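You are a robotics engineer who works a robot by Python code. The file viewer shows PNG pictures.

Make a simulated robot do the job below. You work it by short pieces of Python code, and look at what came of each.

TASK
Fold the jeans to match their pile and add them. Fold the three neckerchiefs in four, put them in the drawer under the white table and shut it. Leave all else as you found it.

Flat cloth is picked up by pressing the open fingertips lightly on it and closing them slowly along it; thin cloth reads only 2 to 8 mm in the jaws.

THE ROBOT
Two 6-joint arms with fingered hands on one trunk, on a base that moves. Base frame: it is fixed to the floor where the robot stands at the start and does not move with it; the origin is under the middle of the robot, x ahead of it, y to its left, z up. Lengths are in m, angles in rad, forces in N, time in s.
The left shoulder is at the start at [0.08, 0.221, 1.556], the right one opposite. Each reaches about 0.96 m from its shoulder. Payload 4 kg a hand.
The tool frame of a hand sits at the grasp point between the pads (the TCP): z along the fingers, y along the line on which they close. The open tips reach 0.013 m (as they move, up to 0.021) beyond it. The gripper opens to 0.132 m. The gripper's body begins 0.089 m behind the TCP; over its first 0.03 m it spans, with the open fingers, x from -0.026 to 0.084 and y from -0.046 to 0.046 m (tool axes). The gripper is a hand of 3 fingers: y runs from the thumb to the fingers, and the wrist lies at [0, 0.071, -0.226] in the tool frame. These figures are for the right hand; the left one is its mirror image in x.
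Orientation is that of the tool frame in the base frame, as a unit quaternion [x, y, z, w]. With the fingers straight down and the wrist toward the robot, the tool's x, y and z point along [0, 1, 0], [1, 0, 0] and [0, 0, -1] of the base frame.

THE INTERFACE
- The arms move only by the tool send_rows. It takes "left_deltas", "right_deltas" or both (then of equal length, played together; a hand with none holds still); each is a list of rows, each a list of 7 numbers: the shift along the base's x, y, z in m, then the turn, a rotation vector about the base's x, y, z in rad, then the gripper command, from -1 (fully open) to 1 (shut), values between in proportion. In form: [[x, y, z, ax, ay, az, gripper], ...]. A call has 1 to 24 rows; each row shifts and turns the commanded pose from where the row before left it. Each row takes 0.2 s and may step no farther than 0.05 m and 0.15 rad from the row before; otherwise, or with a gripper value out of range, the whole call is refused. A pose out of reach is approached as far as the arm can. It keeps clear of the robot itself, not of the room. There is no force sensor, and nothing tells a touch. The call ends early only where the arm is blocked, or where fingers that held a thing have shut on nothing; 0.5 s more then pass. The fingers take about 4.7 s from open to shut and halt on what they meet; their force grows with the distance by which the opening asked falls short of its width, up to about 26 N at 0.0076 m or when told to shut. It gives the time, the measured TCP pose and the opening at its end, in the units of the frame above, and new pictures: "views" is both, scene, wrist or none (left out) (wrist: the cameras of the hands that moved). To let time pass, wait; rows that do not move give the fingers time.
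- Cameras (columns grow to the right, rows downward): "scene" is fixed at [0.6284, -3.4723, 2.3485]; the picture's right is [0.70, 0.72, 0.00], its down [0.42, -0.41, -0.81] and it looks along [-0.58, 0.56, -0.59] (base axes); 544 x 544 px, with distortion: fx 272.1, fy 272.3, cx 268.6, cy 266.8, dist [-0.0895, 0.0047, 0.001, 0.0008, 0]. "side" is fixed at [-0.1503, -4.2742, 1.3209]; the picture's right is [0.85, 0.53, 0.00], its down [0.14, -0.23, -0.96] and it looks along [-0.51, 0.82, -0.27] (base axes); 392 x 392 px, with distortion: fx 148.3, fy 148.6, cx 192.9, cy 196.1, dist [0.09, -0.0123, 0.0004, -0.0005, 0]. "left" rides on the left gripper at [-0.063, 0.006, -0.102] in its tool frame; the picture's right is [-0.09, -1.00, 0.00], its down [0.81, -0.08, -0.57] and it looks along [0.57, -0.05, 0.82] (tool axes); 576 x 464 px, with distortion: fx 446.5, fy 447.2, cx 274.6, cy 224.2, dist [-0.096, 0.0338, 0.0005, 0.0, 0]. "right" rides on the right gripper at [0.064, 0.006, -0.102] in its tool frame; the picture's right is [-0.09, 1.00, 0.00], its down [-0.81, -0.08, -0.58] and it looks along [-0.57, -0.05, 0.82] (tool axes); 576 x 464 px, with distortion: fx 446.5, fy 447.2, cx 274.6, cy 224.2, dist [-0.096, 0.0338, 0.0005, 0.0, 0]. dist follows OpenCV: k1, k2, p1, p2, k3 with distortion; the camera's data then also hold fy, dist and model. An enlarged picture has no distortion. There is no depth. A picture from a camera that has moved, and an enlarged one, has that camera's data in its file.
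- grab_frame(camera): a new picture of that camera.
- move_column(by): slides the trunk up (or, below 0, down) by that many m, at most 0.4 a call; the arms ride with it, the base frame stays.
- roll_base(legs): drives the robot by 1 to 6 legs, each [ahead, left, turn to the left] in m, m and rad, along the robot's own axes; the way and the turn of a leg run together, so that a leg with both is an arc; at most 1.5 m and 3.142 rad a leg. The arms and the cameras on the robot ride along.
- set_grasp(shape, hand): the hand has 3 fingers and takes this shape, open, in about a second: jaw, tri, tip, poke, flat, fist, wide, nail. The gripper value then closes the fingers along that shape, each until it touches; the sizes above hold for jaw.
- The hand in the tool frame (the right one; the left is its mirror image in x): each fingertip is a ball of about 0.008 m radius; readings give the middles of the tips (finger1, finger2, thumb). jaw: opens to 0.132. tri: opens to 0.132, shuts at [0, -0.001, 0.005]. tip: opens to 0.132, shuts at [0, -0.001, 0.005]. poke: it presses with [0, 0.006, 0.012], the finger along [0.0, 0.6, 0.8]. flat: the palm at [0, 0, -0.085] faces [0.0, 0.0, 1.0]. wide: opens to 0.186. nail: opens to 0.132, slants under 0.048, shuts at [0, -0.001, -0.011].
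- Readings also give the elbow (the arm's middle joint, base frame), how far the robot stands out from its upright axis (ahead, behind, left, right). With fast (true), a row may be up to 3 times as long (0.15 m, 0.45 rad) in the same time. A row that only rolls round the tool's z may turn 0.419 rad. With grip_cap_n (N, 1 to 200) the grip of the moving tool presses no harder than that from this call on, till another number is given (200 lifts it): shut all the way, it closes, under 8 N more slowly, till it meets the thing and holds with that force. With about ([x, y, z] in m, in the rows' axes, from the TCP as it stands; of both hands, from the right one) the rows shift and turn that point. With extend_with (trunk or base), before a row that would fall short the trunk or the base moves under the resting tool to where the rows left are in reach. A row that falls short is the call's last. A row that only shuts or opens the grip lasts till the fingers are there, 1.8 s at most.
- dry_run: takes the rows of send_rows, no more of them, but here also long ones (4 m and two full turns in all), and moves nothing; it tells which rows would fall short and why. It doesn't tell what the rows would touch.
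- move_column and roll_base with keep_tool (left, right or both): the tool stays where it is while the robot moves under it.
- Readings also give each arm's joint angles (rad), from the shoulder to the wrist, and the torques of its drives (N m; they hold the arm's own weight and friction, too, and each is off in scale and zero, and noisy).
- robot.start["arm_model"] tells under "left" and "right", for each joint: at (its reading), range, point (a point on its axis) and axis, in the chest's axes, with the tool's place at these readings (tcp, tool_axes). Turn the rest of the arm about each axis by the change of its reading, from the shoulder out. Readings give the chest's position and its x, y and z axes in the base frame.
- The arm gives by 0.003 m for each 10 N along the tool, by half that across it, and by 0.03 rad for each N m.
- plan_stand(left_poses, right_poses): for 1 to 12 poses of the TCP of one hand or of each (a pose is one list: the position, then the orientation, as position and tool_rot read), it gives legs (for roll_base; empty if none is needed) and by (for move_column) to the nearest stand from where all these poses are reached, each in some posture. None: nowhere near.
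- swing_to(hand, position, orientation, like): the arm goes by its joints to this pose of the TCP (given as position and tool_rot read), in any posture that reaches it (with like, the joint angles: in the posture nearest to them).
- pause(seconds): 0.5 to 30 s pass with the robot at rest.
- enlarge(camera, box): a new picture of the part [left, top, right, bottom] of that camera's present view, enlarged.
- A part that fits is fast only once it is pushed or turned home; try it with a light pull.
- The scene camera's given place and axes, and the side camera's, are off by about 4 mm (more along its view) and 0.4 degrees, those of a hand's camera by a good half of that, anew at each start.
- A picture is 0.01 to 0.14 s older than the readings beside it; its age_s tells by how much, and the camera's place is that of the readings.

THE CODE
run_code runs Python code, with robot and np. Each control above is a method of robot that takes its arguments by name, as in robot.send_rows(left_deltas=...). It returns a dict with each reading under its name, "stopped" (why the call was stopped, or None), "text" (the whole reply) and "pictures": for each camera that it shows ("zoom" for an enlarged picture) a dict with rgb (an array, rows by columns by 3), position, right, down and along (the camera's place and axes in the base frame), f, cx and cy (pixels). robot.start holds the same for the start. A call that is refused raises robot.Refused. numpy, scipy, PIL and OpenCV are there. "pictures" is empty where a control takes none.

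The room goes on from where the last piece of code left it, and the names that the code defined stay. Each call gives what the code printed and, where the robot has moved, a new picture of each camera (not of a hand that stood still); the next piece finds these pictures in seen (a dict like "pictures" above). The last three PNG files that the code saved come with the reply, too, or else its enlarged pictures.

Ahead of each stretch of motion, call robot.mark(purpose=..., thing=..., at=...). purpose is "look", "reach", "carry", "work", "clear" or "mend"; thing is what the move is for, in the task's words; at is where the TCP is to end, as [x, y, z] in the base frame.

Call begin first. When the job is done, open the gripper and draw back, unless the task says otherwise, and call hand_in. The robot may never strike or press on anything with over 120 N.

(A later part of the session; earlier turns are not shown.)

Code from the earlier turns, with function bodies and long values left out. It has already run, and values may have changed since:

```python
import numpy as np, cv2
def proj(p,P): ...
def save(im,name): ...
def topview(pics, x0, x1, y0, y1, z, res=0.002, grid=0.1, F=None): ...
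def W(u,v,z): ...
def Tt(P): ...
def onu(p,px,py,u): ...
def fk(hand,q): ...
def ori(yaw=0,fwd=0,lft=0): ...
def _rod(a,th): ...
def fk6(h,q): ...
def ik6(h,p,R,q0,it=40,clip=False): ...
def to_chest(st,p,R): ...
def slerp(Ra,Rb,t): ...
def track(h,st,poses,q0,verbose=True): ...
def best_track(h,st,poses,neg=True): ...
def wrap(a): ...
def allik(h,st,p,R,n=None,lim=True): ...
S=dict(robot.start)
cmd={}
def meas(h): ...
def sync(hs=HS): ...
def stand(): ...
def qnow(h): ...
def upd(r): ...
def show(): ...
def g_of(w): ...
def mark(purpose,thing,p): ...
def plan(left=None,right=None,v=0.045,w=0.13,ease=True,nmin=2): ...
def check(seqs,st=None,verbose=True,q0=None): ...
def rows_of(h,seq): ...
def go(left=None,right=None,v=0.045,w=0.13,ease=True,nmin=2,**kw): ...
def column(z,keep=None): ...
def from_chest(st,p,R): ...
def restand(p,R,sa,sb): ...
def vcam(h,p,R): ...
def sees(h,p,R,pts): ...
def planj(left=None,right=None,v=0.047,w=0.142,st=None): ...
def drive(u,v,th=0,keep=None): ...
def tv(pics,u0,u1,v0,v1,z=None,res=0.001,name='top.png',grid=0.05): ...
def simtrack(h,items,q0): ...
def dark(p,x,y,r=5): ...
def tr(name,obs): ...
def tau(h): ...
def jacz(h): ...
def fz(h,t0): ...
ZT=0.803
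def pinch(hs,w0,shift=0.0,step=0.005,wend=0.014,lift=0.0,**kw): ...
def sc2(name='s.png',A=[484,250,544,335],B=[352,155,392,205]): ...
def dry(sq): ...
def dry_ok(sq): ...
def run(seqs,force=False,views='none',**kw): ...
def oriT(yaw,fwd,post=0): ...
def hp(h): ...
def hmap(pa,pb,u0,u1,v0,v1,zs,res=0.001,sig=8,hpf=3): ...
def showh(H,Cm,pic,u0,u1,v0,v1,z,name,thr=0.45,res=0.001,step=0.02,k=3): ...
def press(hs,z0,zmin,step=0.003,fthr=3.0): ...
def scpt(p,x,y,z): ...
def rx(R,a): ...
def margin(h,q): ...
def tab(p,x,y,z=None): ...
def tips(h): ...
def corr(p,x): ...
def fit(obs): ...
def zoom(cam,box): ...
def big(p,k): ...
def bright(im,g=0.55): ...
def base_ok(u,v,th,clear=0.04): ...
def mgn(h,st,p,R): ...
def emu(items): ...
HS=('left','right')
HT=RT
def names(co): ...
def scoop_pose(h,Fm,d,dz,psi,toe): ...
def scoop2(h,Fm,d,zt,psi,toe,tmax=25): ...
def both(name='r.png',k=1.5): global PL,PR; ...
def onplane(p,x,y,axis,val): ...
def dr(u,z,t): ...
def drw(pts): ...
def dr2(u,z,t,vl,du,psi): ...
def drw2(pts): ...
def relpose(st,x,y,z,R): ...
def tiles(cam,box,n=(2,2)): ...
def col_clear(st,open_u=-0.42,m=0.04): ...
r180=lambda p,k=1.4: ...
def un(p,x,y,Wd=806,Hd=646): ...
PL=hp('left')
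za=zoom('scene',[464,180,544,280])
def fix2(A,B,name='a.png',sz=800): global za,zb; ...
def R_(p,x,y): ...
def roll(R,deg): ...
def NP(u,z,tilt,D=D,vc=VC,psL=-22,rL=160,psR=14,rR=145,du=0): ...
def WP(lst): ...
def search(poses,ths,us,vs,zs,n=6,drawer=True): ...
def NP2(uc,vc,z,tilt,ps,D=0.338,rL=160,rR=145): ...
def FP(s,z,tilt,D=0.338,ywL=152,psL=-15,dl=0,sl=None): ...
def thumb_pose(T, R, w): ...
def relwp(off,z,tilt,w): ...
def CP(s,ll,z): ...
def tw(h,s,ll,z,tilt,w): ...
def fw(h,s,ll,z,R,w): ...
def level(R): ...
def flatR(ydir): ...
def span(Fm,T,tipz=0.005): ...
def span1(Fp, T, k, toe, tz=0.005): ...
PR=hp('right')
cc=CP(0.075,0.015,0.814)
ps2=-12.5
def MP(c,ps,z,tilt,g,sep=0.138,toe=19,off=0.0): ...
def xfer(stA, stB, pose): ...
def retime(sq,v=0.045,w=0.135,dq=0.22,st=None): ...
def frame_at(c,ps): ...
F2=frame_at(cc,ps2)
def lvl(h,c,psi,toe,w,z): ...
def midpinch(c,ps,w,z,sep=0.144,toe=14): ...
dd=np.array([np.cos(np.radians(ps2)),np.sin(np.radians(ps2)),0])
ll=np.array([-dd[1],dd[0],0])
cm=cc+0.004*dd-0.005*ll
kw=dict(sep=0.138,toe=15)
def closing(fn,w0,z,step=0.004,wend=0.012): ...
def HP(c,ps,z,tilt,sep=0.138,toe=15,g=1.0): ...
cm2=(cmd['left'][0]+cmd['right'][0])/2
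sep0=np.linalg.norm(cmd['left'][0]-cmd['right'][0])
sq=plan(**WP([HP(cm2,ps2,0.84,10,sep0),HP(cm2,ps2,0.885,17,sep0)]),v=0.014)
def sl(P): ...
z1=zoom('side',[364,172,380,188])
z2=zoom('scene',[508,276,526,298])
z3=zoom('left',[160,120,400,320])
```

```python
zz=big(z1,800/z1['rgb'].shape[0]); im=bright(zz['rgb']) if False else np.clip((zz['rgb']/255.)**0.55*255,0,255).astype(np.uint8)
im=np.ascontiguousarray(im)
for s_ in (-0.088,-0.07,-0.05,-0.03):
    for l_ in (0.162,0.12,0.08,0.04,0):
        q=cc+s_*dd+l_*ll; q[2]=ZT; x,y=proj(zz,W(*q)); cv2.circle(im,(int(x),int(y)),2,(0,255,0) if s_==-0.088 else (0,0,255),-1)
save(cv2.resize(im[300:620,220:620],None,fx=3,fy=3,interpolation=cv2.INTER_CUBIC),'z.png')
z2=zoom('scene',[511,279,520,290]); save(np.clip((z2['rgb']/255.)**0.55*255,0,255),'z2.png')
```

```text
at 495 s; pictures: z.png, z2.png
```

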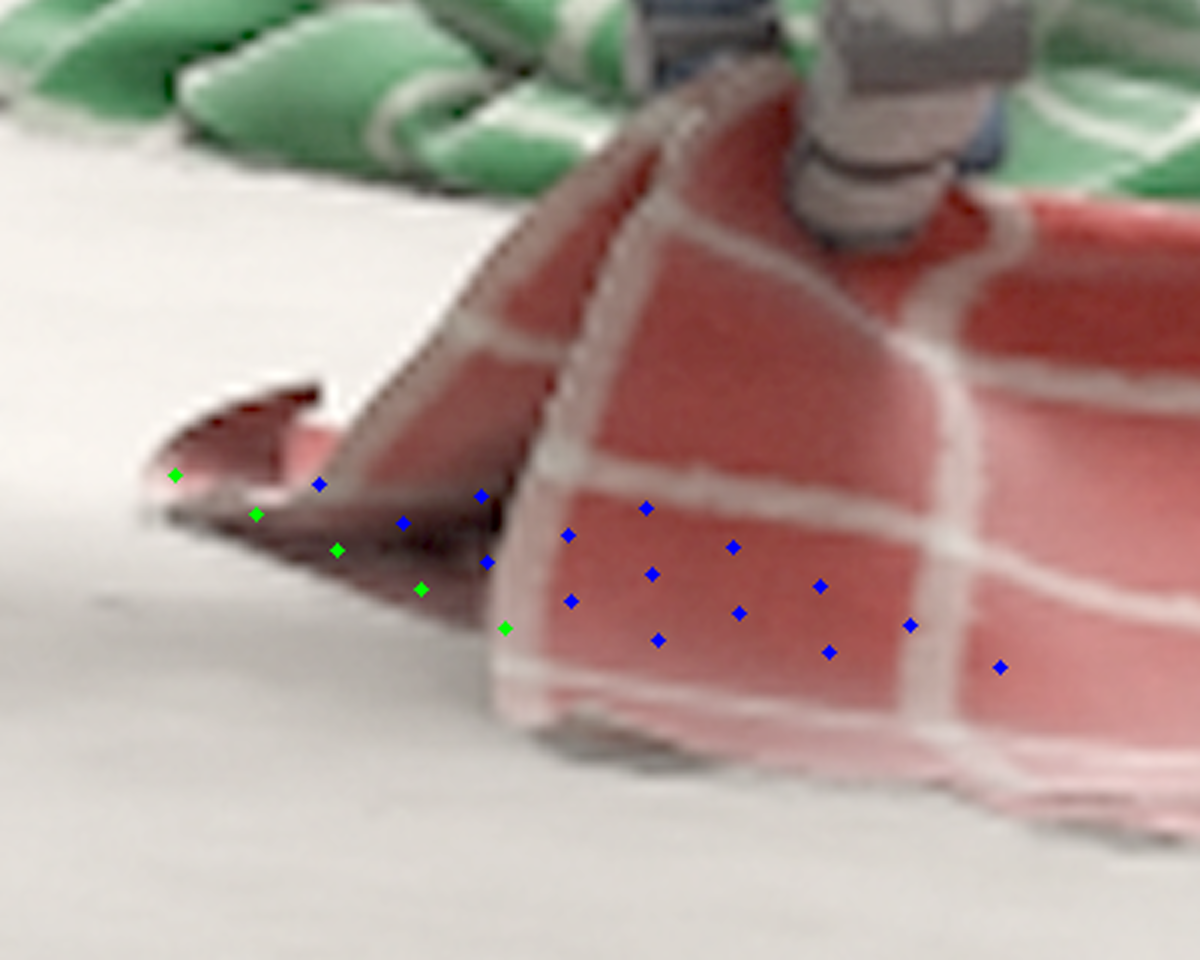

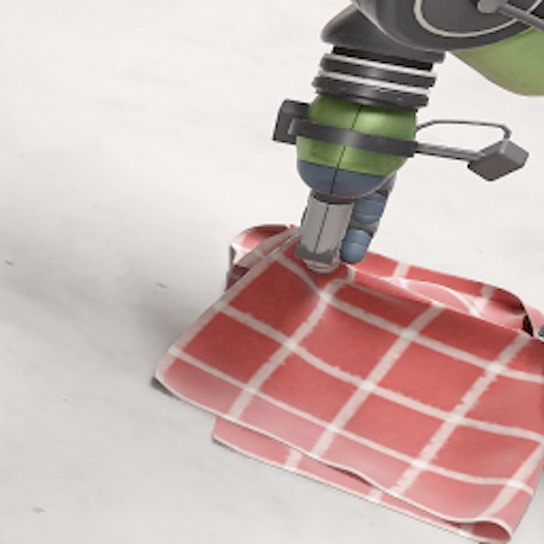

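```python
mark('mend','red neckerchief: set down, left hand missed the lower layer',[cm2[0],cm2[1],0.818])
sq=plan(**WP([HP(cm2,ps2,0.84,10,sep0),HP(cm2,ps2,0.8185,8,sep0)]),v=0.012)
run(sq,grip_cap_n=12)
p,R=cmd['left']
rows=[lvl('left',cm-dd*0.069,ps2+90,15,w,z) for w,z in [(0.012,0.812),(0.018,0.8115),(0.024,0.8112),(0.030,0.8112),(0.036,0.8112),(0.042,0.8112),(0.048,0.8112),(0.054,0.8115),(0.054,0.8115)]]
run({'left':rows},grip_cap_n=12)
print(S['left_grip_width'],np.round(tips('left'),4))
both()
fix2([494,260,544,320],[352,160,392,200])
```

```text
0.04 [[ 0.3329 -0.9431  0.8192]
 [ 0.31   -0.9386  0.8127]
 [ 0.3099 -0.9893  0.8138]]
at 500 s; pictures: scene, right, left, side, r.png, a.png
```

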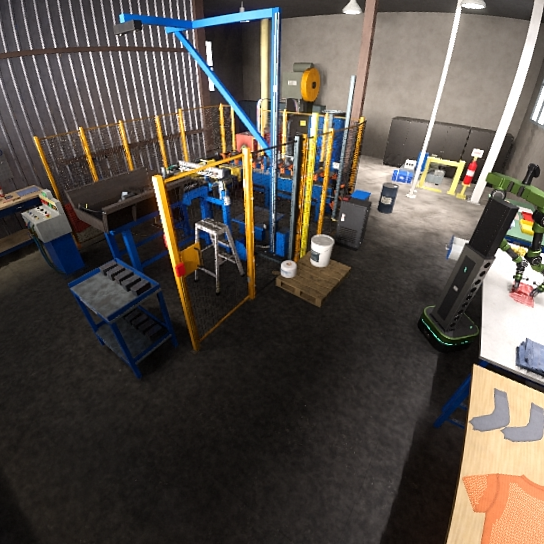

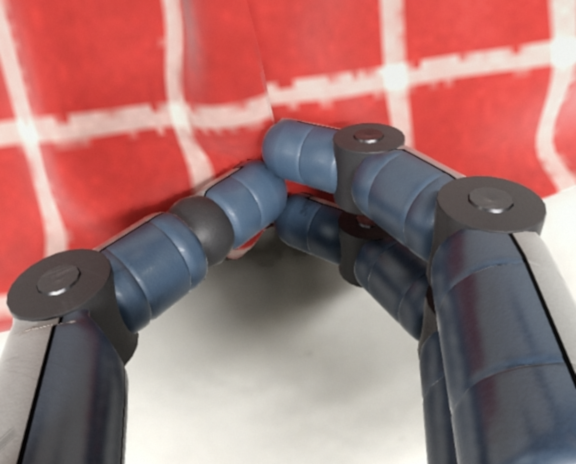

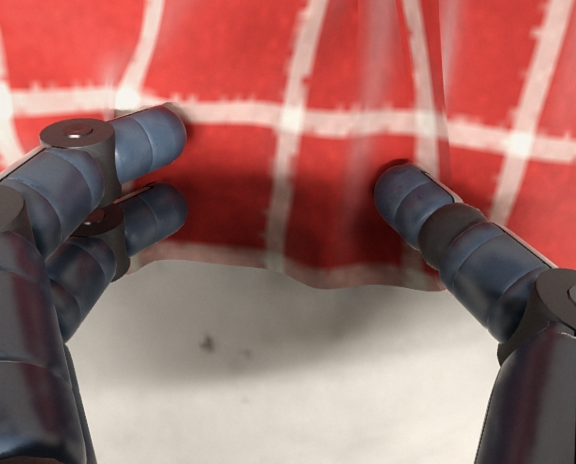

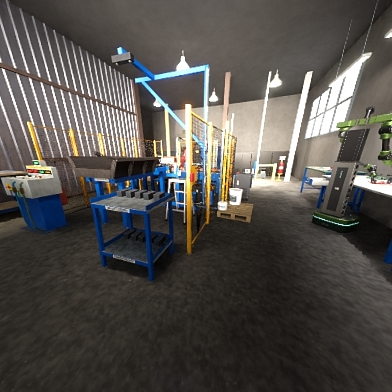

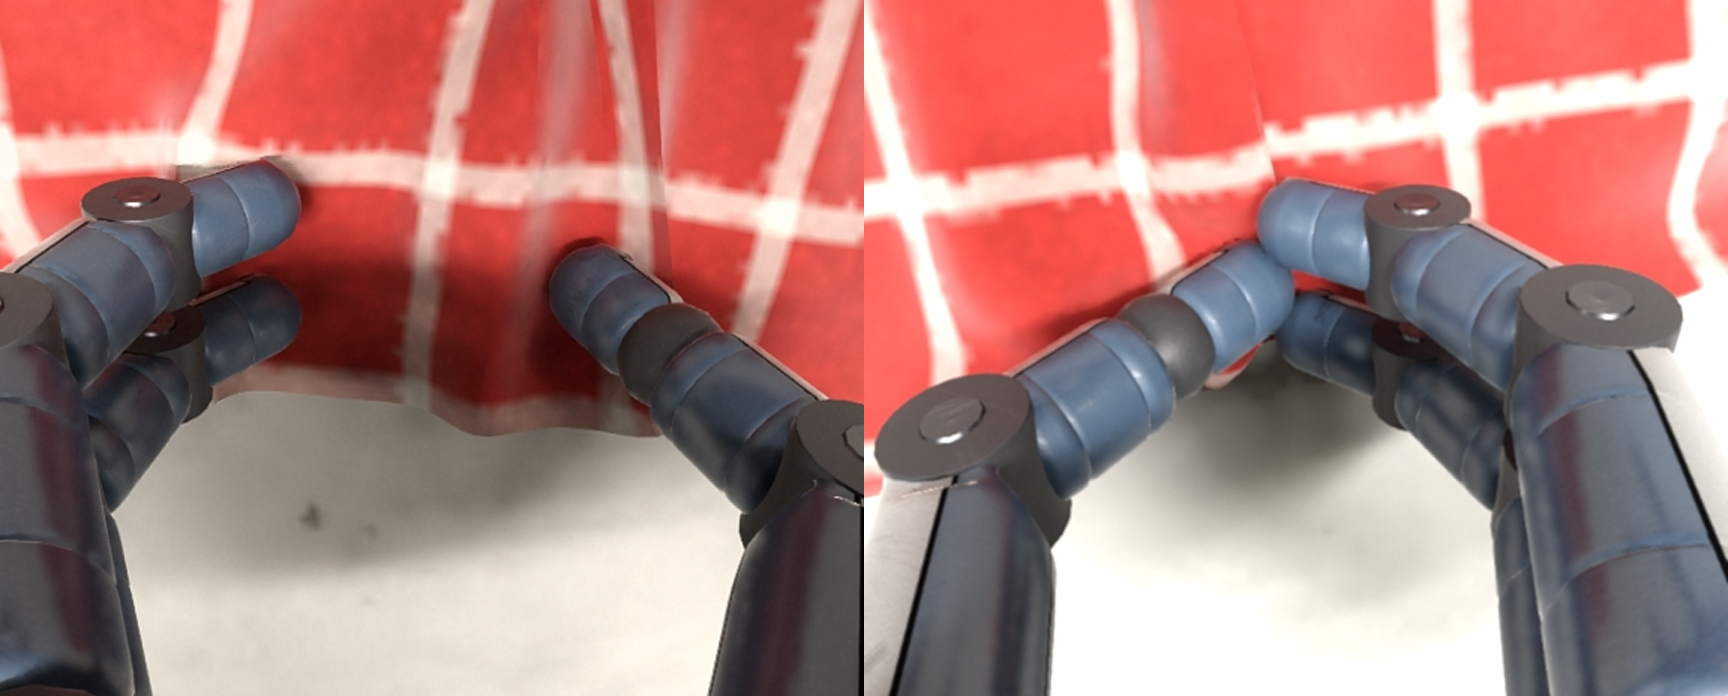

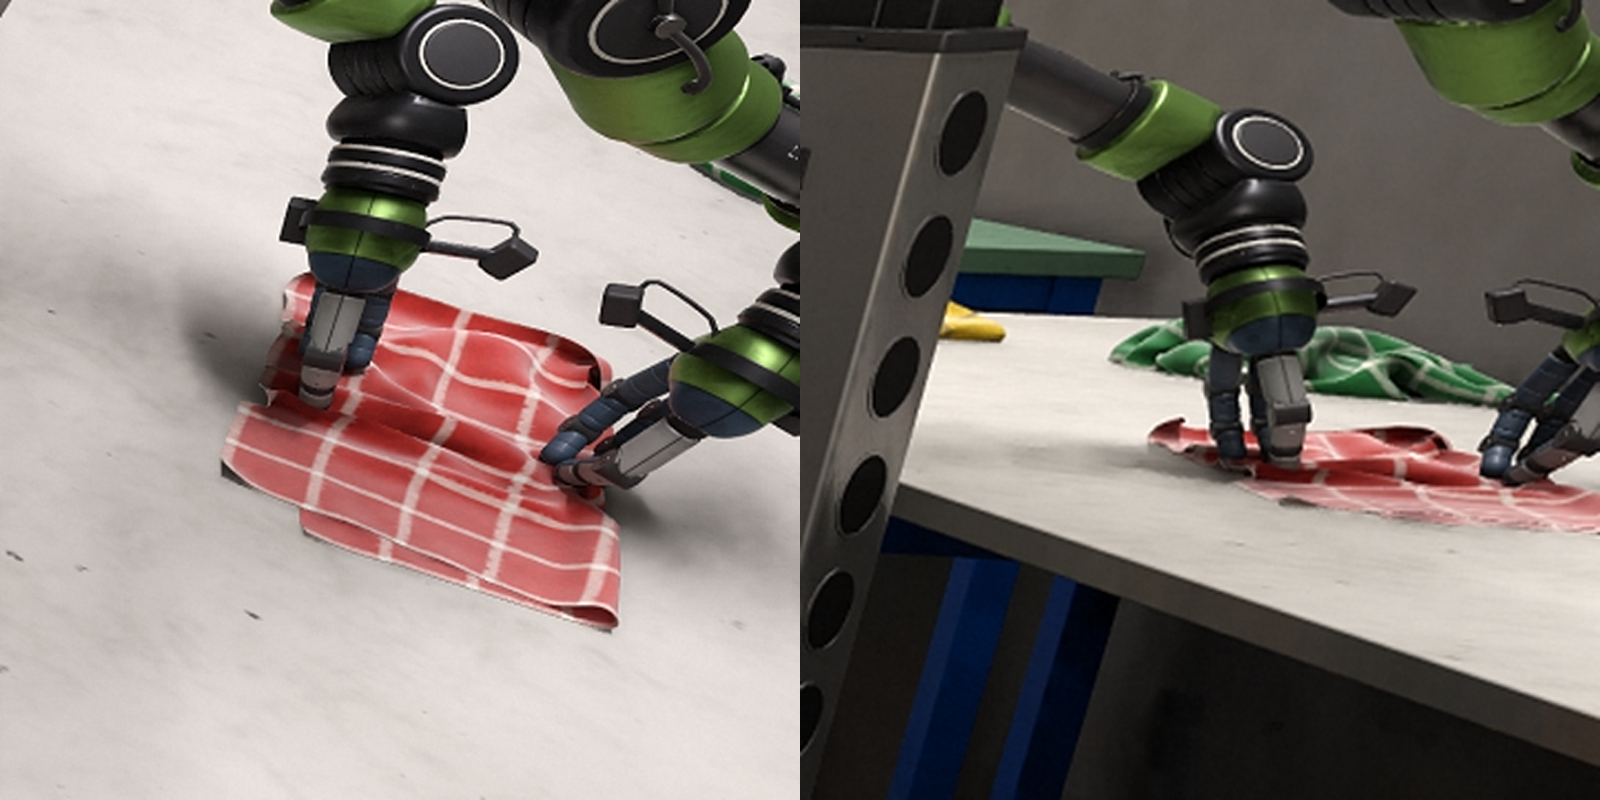

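```python
a=topview([za],-0.16,0.16,-0.24,0.26,ZT,0.0007,0.05,F2)
b=topview([PR,PL],-0.16,0.16,-0.24,0.26,ZT,0.0007,0.05,F2)
save(np.hstack([a,b]),'t.png')
for nm,px in [('top R',(222,475)),('bot R',(303,533)),('fold R',(612,628))]: print(nm,sl(tab(za,*px,ZT)))
z1=zoom('side',[364,176,380,188]); z2=zoom('scene',[508,278,530,300]); save(np.hstack([cv2.resize(z1['rgb'],(1066,800)),cv2.resize(z2['rgb'],(800,800))]),'z.png')
print(S['left_grip_width'])
```

```text
top R [-0.096 -0.168]
bot R [-0.046 -0.2  ]
fold R [ 0.113 -0.162]
0.04
at 500 s; pictures: t.png, z.png
```

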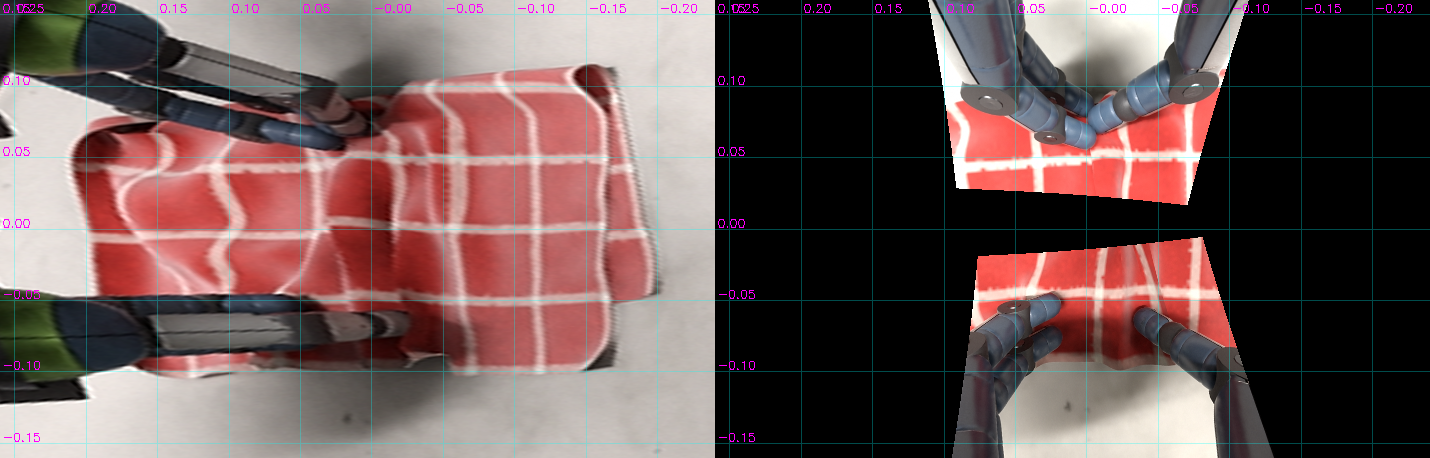

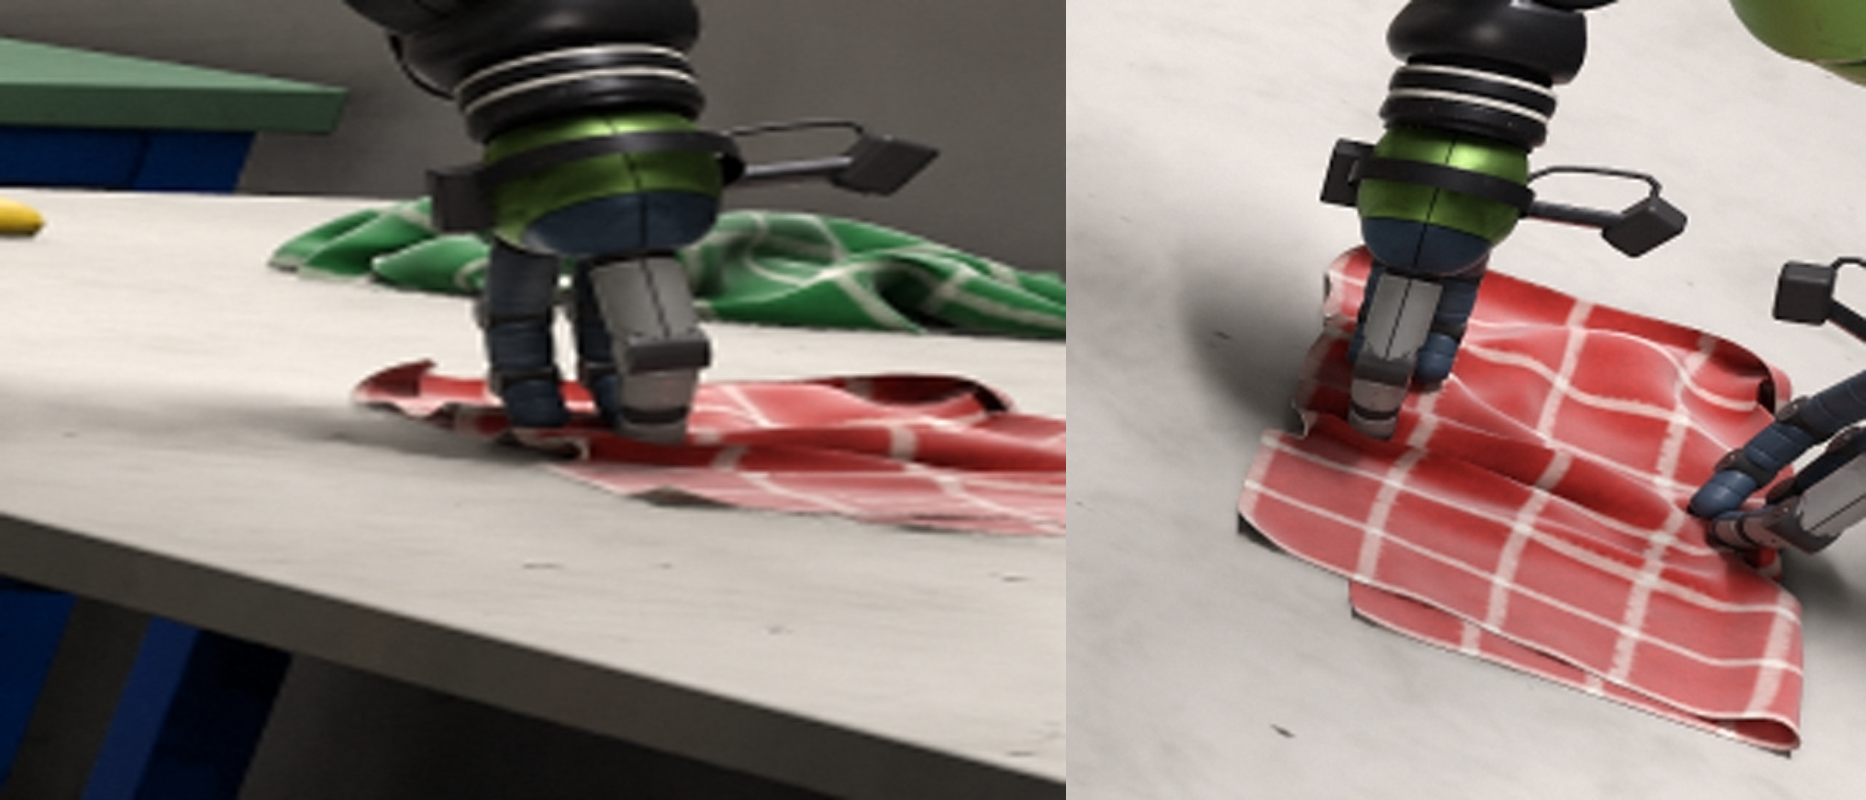

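```python
def C2(s,l_,z):
    q=cc+s*dd+l_*ll; q[2]=z; return q
def thumbat(h,P,R,w): return (thumb_pose(P,R,w),R,g_of(w))
Rl=HT('left',ps2+90,14,10)
p,R=cmd['left']
pth=[(p+[0,0,0.022],R,g_of(0.04)),thumbat('left',C2(-0.083,-0.100,0.832),Rl,0.04),thumbat('left',C2(-0.083,-0.100,0.8080),Rl,0.04)]
sq=plan(left=pth,v=[0.015,0.025,0.008])
sq['left']+=[thumbat('left',C2(-0.083+0.016*k/4,-0.100-0.029*k/4,0.8080),Rl,0.04) for k in range(1,5)]
check(sq)
run(sq,grip_cap_n=12)
print(np.round(tips('left'),4))
both()
fix2([494,260,544,320],[352,160,392,200])
save(topview([za],-0.16,0.16,-0.24,0.26,ZT,0.0007,0.05,F2),'t.png')
```

```text
check left rows 13 margin 0.38 at row 12 joint 2 wrist 0.91 elbow z 1.22 dq 0.15 q_end [-1.22  0.36  0.73  0.53 -0.91  1.43]
[[ 0.3129 -1.0315  0.825 ]
 [ 0.2903 -1.0258  0.8213]
 [ 0.2899 -1.0804  0.812 ]]
at 503 s; pictures: scene, left, side, r.png, a.png, t.png
```

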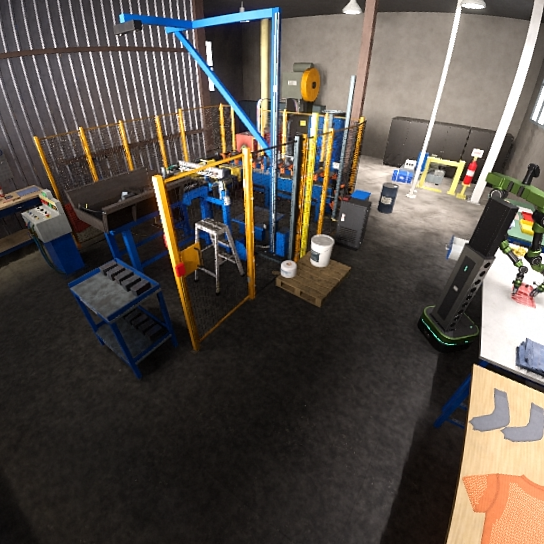

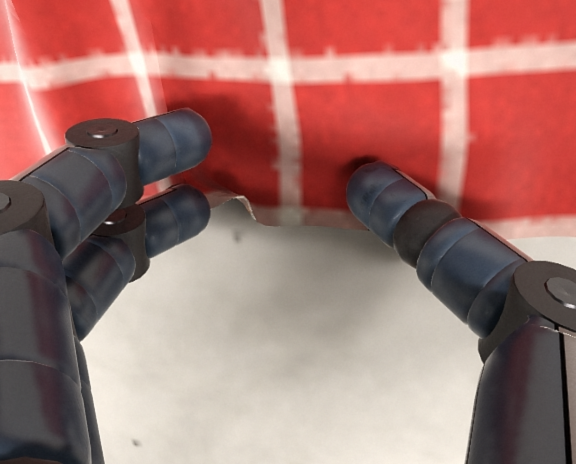

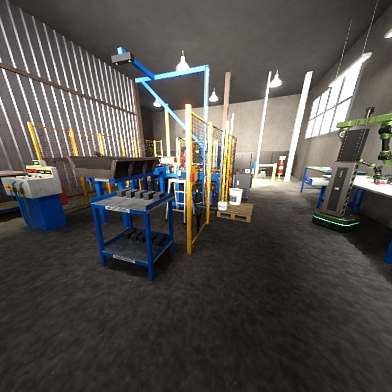

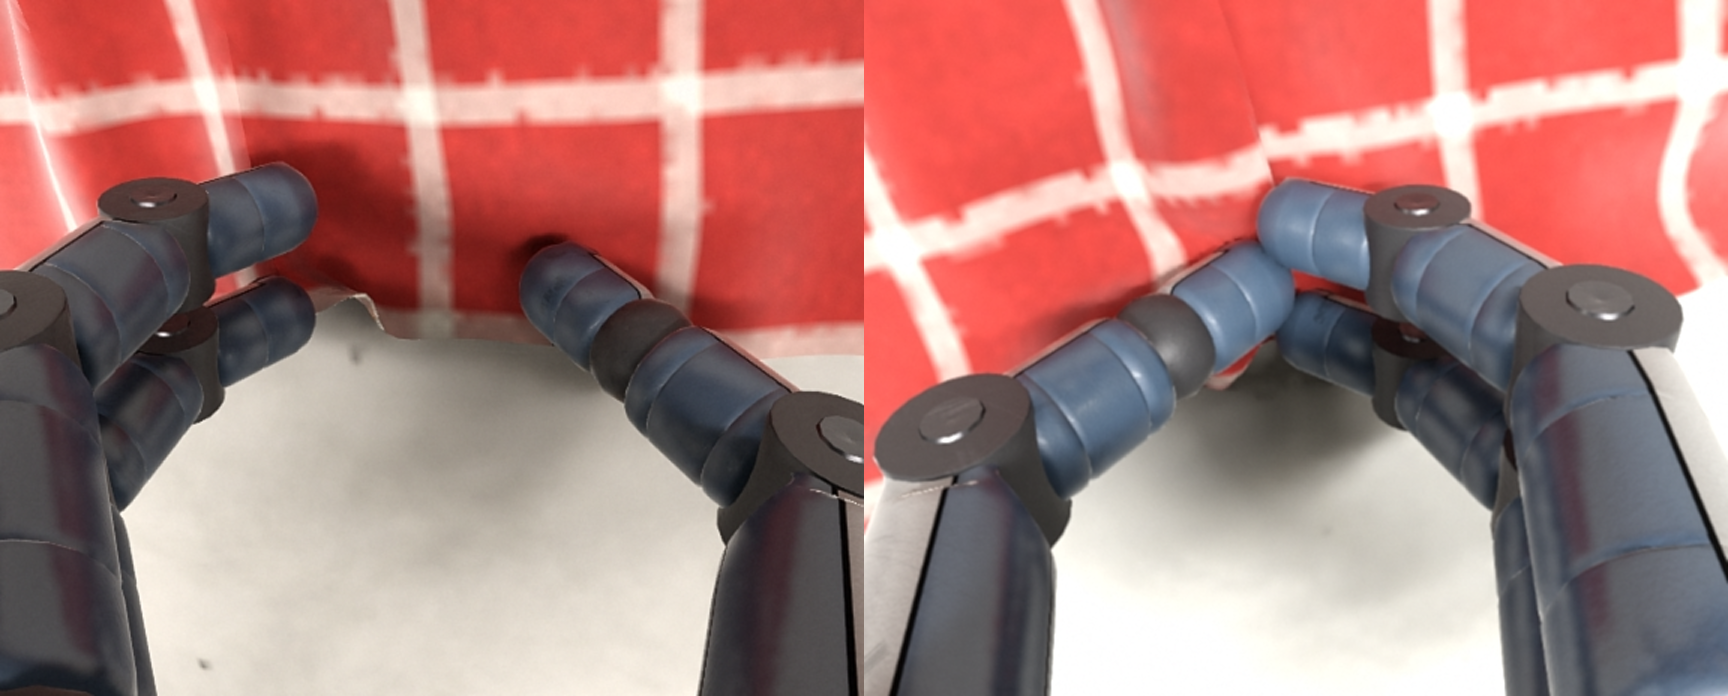

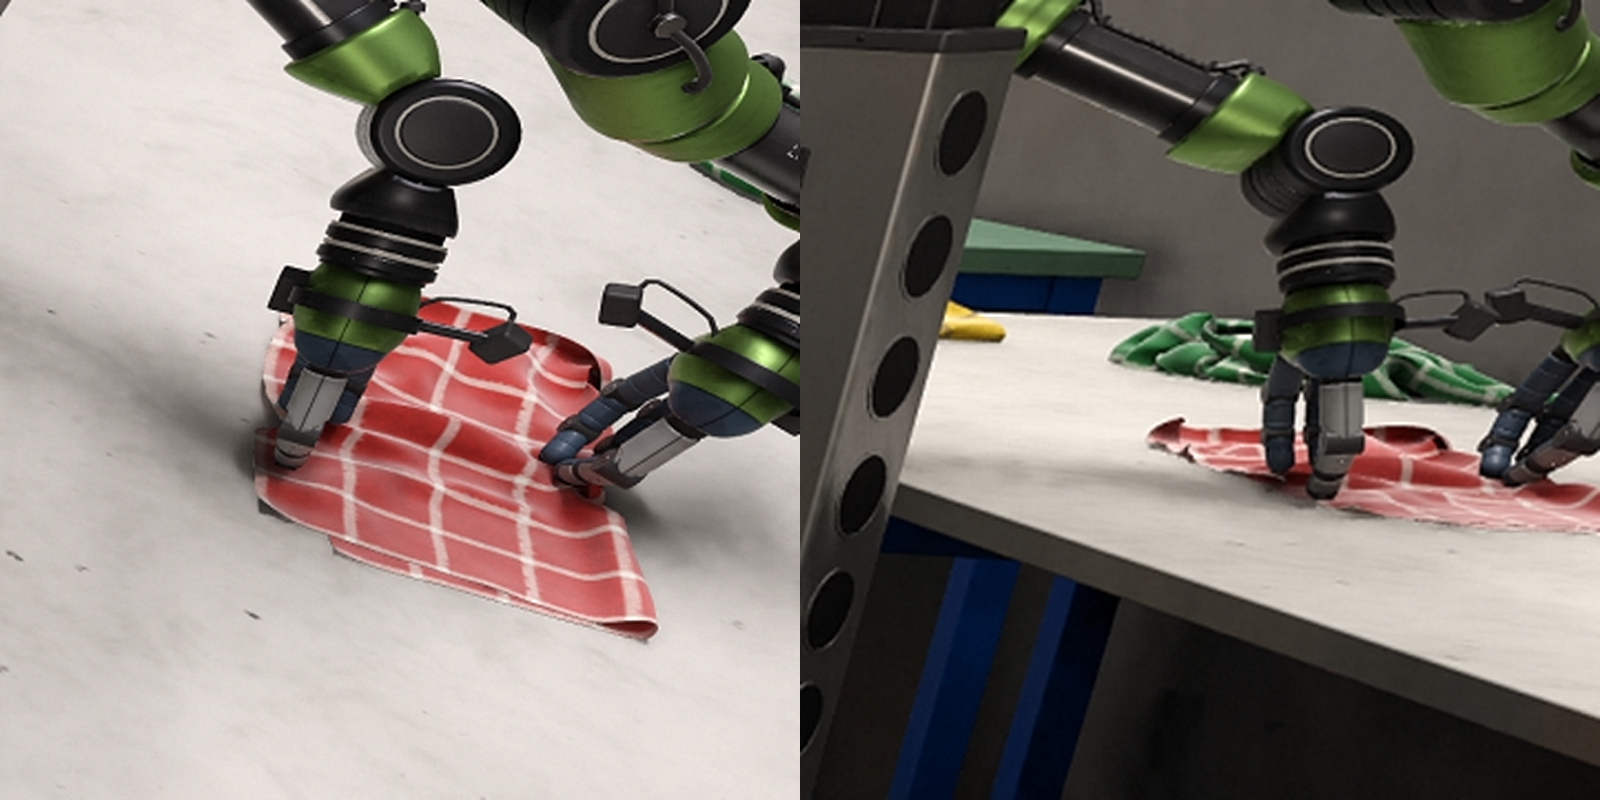

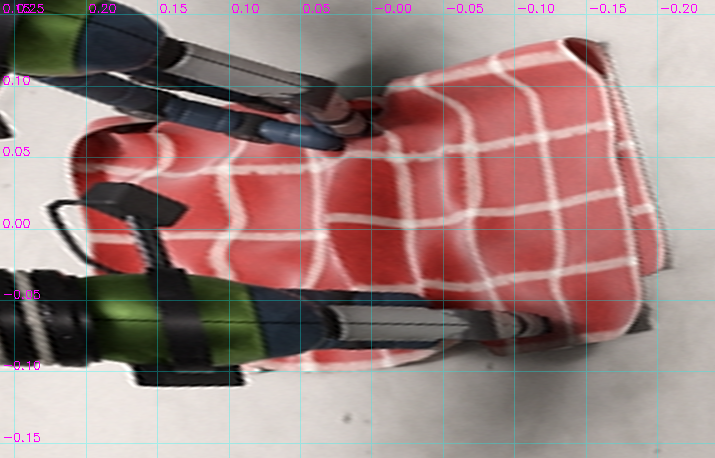

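```python
EL=C2(0.065,0.150,0.815); ER=C2(0.115,-0.140,0.815); print(EL,ER)
ps_=[('left',EL,HT('left',ps2,3,0)),('right',ER,HT('right',ps2+12,3,0))]
def EP(c,ps,z,tilt,D,g=1.0,toe=0):
    l_=np.array([-np.sin(np.radians(ps)),np.cos(np.radians(ps)),0]); q=np.array([c[0],c[1],z])
    return {'left':(q+l_*D/2,HT('left',ps,tilt,toe),g),'right':(q-l_*D/2,HT('right',ps,tilt,toe),g)}
for c_,z,t in [((0.48,-0.98),1.03,55),((0.38,-0.96),0.89,28),((0.29,-0.94),0.822,15)]:
    m=EP(c_,-10,z,t,0.33); ps_+=[(h,m[h][0],m[h][1]) for h in HS]
res=search(ps_,[-10,0,10,20],[-0.22,-0.16,-0.10,-0.05],[-0.92,-0.99,-1.06],[1.58],n=10)
```

```text
[ 0.4770449  -0.83857429  0.815     ] [ 0.46309221 -1.13252211  0.815     ]
(-9.0, -0.22, -0.92, -10, 1.58, array([-9]))
(-9.0, -0.22, -0.99, -10, 1.58, array([-9]))
(-9.0, -0.22, -1.06, -10, 1.58, array([-9]))
(-9.0, -0.16, -0.92, -10, 1.58, array([-9]))
(-9.0, -0.16, -0.99, -10, 1.58, array([-9]))
(-9.0, -0.16, -1.06, -10, 1.58, array([-9]))
(-9.0, -0.1, -0.92, -10, 1.58, array([-9]))
(-9.0, -0.1, -0.99, -10, 1.58, array([-9]))
(-9.0, -0.1, -1.06, -10, 1.58, array([-9]))
(-9.0, -0.05, -0.92, -10, 1.58, array([-9]))
at 503 s; pictures: none, as the robot has not moved
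```

```python
res=search(ps_,[-5,5,15],[-0.08,-0.04,0.0,0.02],[-0.93,-0.99,-1.05],[1.50,1.54,1.58],n=10)
st=stand()
for ps in (ps2,ps2+20): 
  for t in (3,10): print(ps,t,[round(mgn(h,st,p,HT(h,ps,t,0))[0],2) for h,p in (('left',EL),('right',ER))])
```

```text
(0.21, -0.04, -0.93, -5, 1.54, array([0.21, 0.24, 0.33, 0.27, 0.24, 0.26, 0.21, 0.21]))
(0.18, -0.04, -0.99, -5, 1.54, array([0.18, 0.21, 0.31, 0.3 , 0.24, 0.27, 0.22, 0.26]))
(0.18, 0.0, -0.99, -5, 1.58, array([0.28, 0.18, 0.19, 0.19, 0.22, 0.22, 0.19, 0.21]))
(0.15, 0.0, -0.93, -5, 1.58, array([0.31, 0.25, 0.22, 0.15, 0.24, 0.18, 0.21, 0.16]))
(0.15, 0.02, -1.05, -5, 1.58, array([0.24, 0.23, 0.15, 0.22, 0.18, 0.25, 0.16, 0.26]))
(0.14, 0.02, -0.99, -5, 1.58, array([0.24, 0.31, 0.14, 0.14, 0.17, 0.18, 0.14, 0.17]))
(0.13, -0.04, -1.05, 5, 1.54, array([0.13, 0.2 , 0.42, 0.26, 0.24, 0.26, 0.22, 0.23]))
(0.13, 0.0, -1.05, 5, 1.54, array([0.17, 0.13, 0.31, 0.17, 0.25, 0.17, 0.24, 0.16]))
(0.11, 0.0, -0.93, -5, 1.54, array([0.13, 0.14, 0.23, 0.16, 0.22, 0.16, 0.16, 0.11]))
(0.11, 0.0, -1.05, -5, 1.54, array([0.11, 0.21, 0.21, 0.28, 0.21, 0.28, 0.16, 0.25]))
-12.5 3 [-9, np.float64(0.19)]
-12.5 10 [-9, np.float64(0.28)]
7.5 3 [-9, np.float64(0.18)]
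7.5 10 [-9, np.float64(0.27)]
at 503 s; pictures: none, as the robot has not moved
```

```python
stN=(0.0,-0.98,np.radians(-5),1.58); st=stand()
hov={'left':(EL+[-0.01,0,0.07],HT('left',ps2,14,0),g_of(0.04)),'right':(ER+[-0.01,0,0.07],HT('right',ps2+12,14,0),g_of(0.04))}
tg={h:xfer(stN,st,hov[h]) for h in HS}
pr,Rr_=cmd['right']; pl,Rl_=cmd['left']
rel={'left':[(pl+[0,0,0.004*k],Rl_,g_of(0.04)) for k in range(1,6)],'right':[(pr+[0,0,0.001*k],Rr_,g_of(0.03)) for k in range(1,6)]}
mark('mend','red neckerchief: ends of the first fold, to hang it straight',(EL+ER)/2)
run(rel,grip_cap_n=12)
up={'left':(cmd['left'][0]+[0,0,0.04],HT('left',ps2+88,20,10),g_of(0.04)),'right':(cmd['right'][0]+[0,0,0.05],HT('right',ps2+88,15,15),g_of(0.04))}
sq=retime(planj(left=[up['left'],tg['left']],right=[up['right'],tg['right']]))
check(sq); print(min(x[0][2] for h in HS for x in sq[h][4:]), min(np.linalg.norm(a[0]-b[0]) for a,b in zip(sq['left'],sq['right'])))
run(sq)
drive(*stN[:3]); print(stand())
both()
fix2([494,260,544,320],[352,160,392,200])
a=topview([za],-0.16,0.2,-0.24,0.26,ZT,0.0007,0.05,F2)
b=topview([PR,PL],-0.16,0.2,-0.24,0.26,ZT+0.004,0.0007,0.05,F2)
save(np.hstack([a,b]),'t.png')
```

```text
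check left rows 15 margin 0.13 at row 14 joint 4 wrist 1.02 elbow z 1.21 dq 0.21 q_end [-0.11  0.04  1.38 -0.01 -1.88 -0.03]
check right rows 15 margin 0.15 at row 13 joint 4 wrist 1.73 elbow z 1.21 dq 0.20 q_end [-0.27  0.11  1.3   0.09 -1.86  0.2 ]
0.8772056805311071 0.14876280166728137
left hand would fall short: row 2, 3 (row 2: the arm would meet the other arm; short by 0.016 m and 0.052 rad; another posture of the arm reaches the last pose; with extend_with the robot looks for a place from which the rows are in reach)
right hand would fall short: row 3 (row 3: the arm would meet the other arm; short by 0.004 m and 0.017 rad; the last pose is in reach with the trunk moved by -0.05 m; with extend_with the robot looks for a place from which the rows are in reach)
left fingertips at the last pose, as now bent (base frame): [[0.778, -0.24, 0.887], [0.76, -0.224, 0.887], [0.732, -0.273, 0.874]]
right fingertips at the last pose, as now bent (base frame): [[1.001, -0.383, 0.885], [1.021, -0.395, 0.885], [0.988, -0.429, 0.875]]
Traceback (most recent call last):
  File "code217", line 11, in <module>
    run(sq)
    ~~~^^^^
  File "code30", line 17, in run
    if 'short by' in d['text']: print(d['text']); raise RuntimeError('dry run falls short')
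                                                  ^^^^^^^^^^^^^^^^^^^^^^^^^^^^^^^^^^^^^^^^^
RuntimeError: dry run falls short
at 505 s; pictures: scene, right, left, side
```

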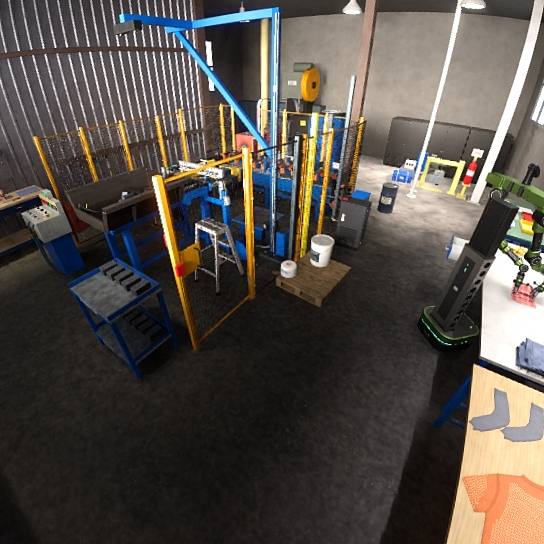

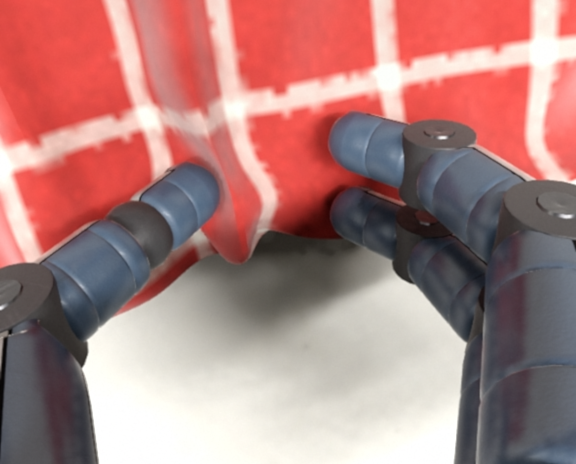

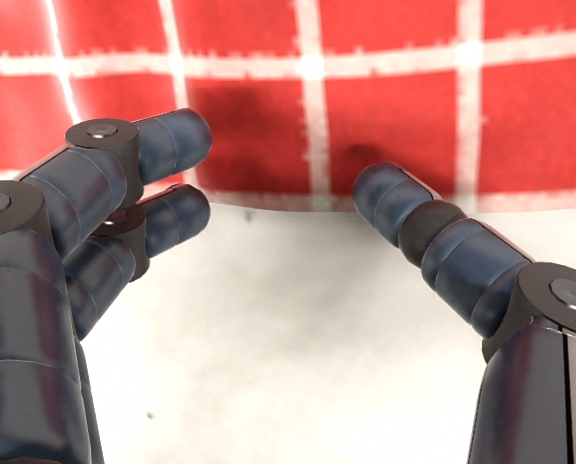

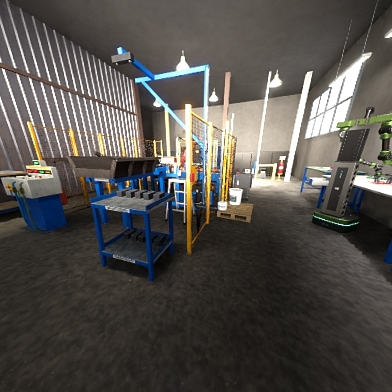

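```python
up={'left':(cmd['left'][0]+[0,0,0.04]-0.05*dd+0.03*ll,HT('left',ps2+85,18,12),g_of(0.04)),'right':(cmd['right'][0]+[0,0,0.05],HT('right',ps2+88,13,15),g_of(0.04))}
sq=retime(planj(left=[up['left'],tg['left']],right=[up['right'],tg['right']]))
check(sq)
run(sq)
drive(*stN[:3]); print(stand())
both()
fix2([494,260,544,320],[352,160,392,200])
a=topview([za],-0.16,0.2,-0.24,0.26,ZT,0.0007,0.05,F2)
b=topview([PR,PL],-0.16,0.2,-0.24,0.26,ZT+0.004,0.0007,0.05,F2)
save(np.hstack([a,b]),'t.png')
```

```text
check left rows 14 margin 0.13 at row 13 joint 4 wrist 1.03 elbow z 1.21 dq 0.21 q_end [-0.11  0.04  1.38 -0.01 -1.88 -0.03]
check right rows 14 margin 0.15 at row 11 joint 4 wrist 1.73 elbow z 1.21 dq 0.16 q_end [-0.27  0.11  1.3   0.09 -1.86  0.2 ]
(np.float64(0.0005889467023668118), np.float64(-0.9801979356955317), np.float64(-0.0912364627549462), 1.5798)
at 511 s; pictures: scene, right, left, side, r.png, a.png, t.png
```

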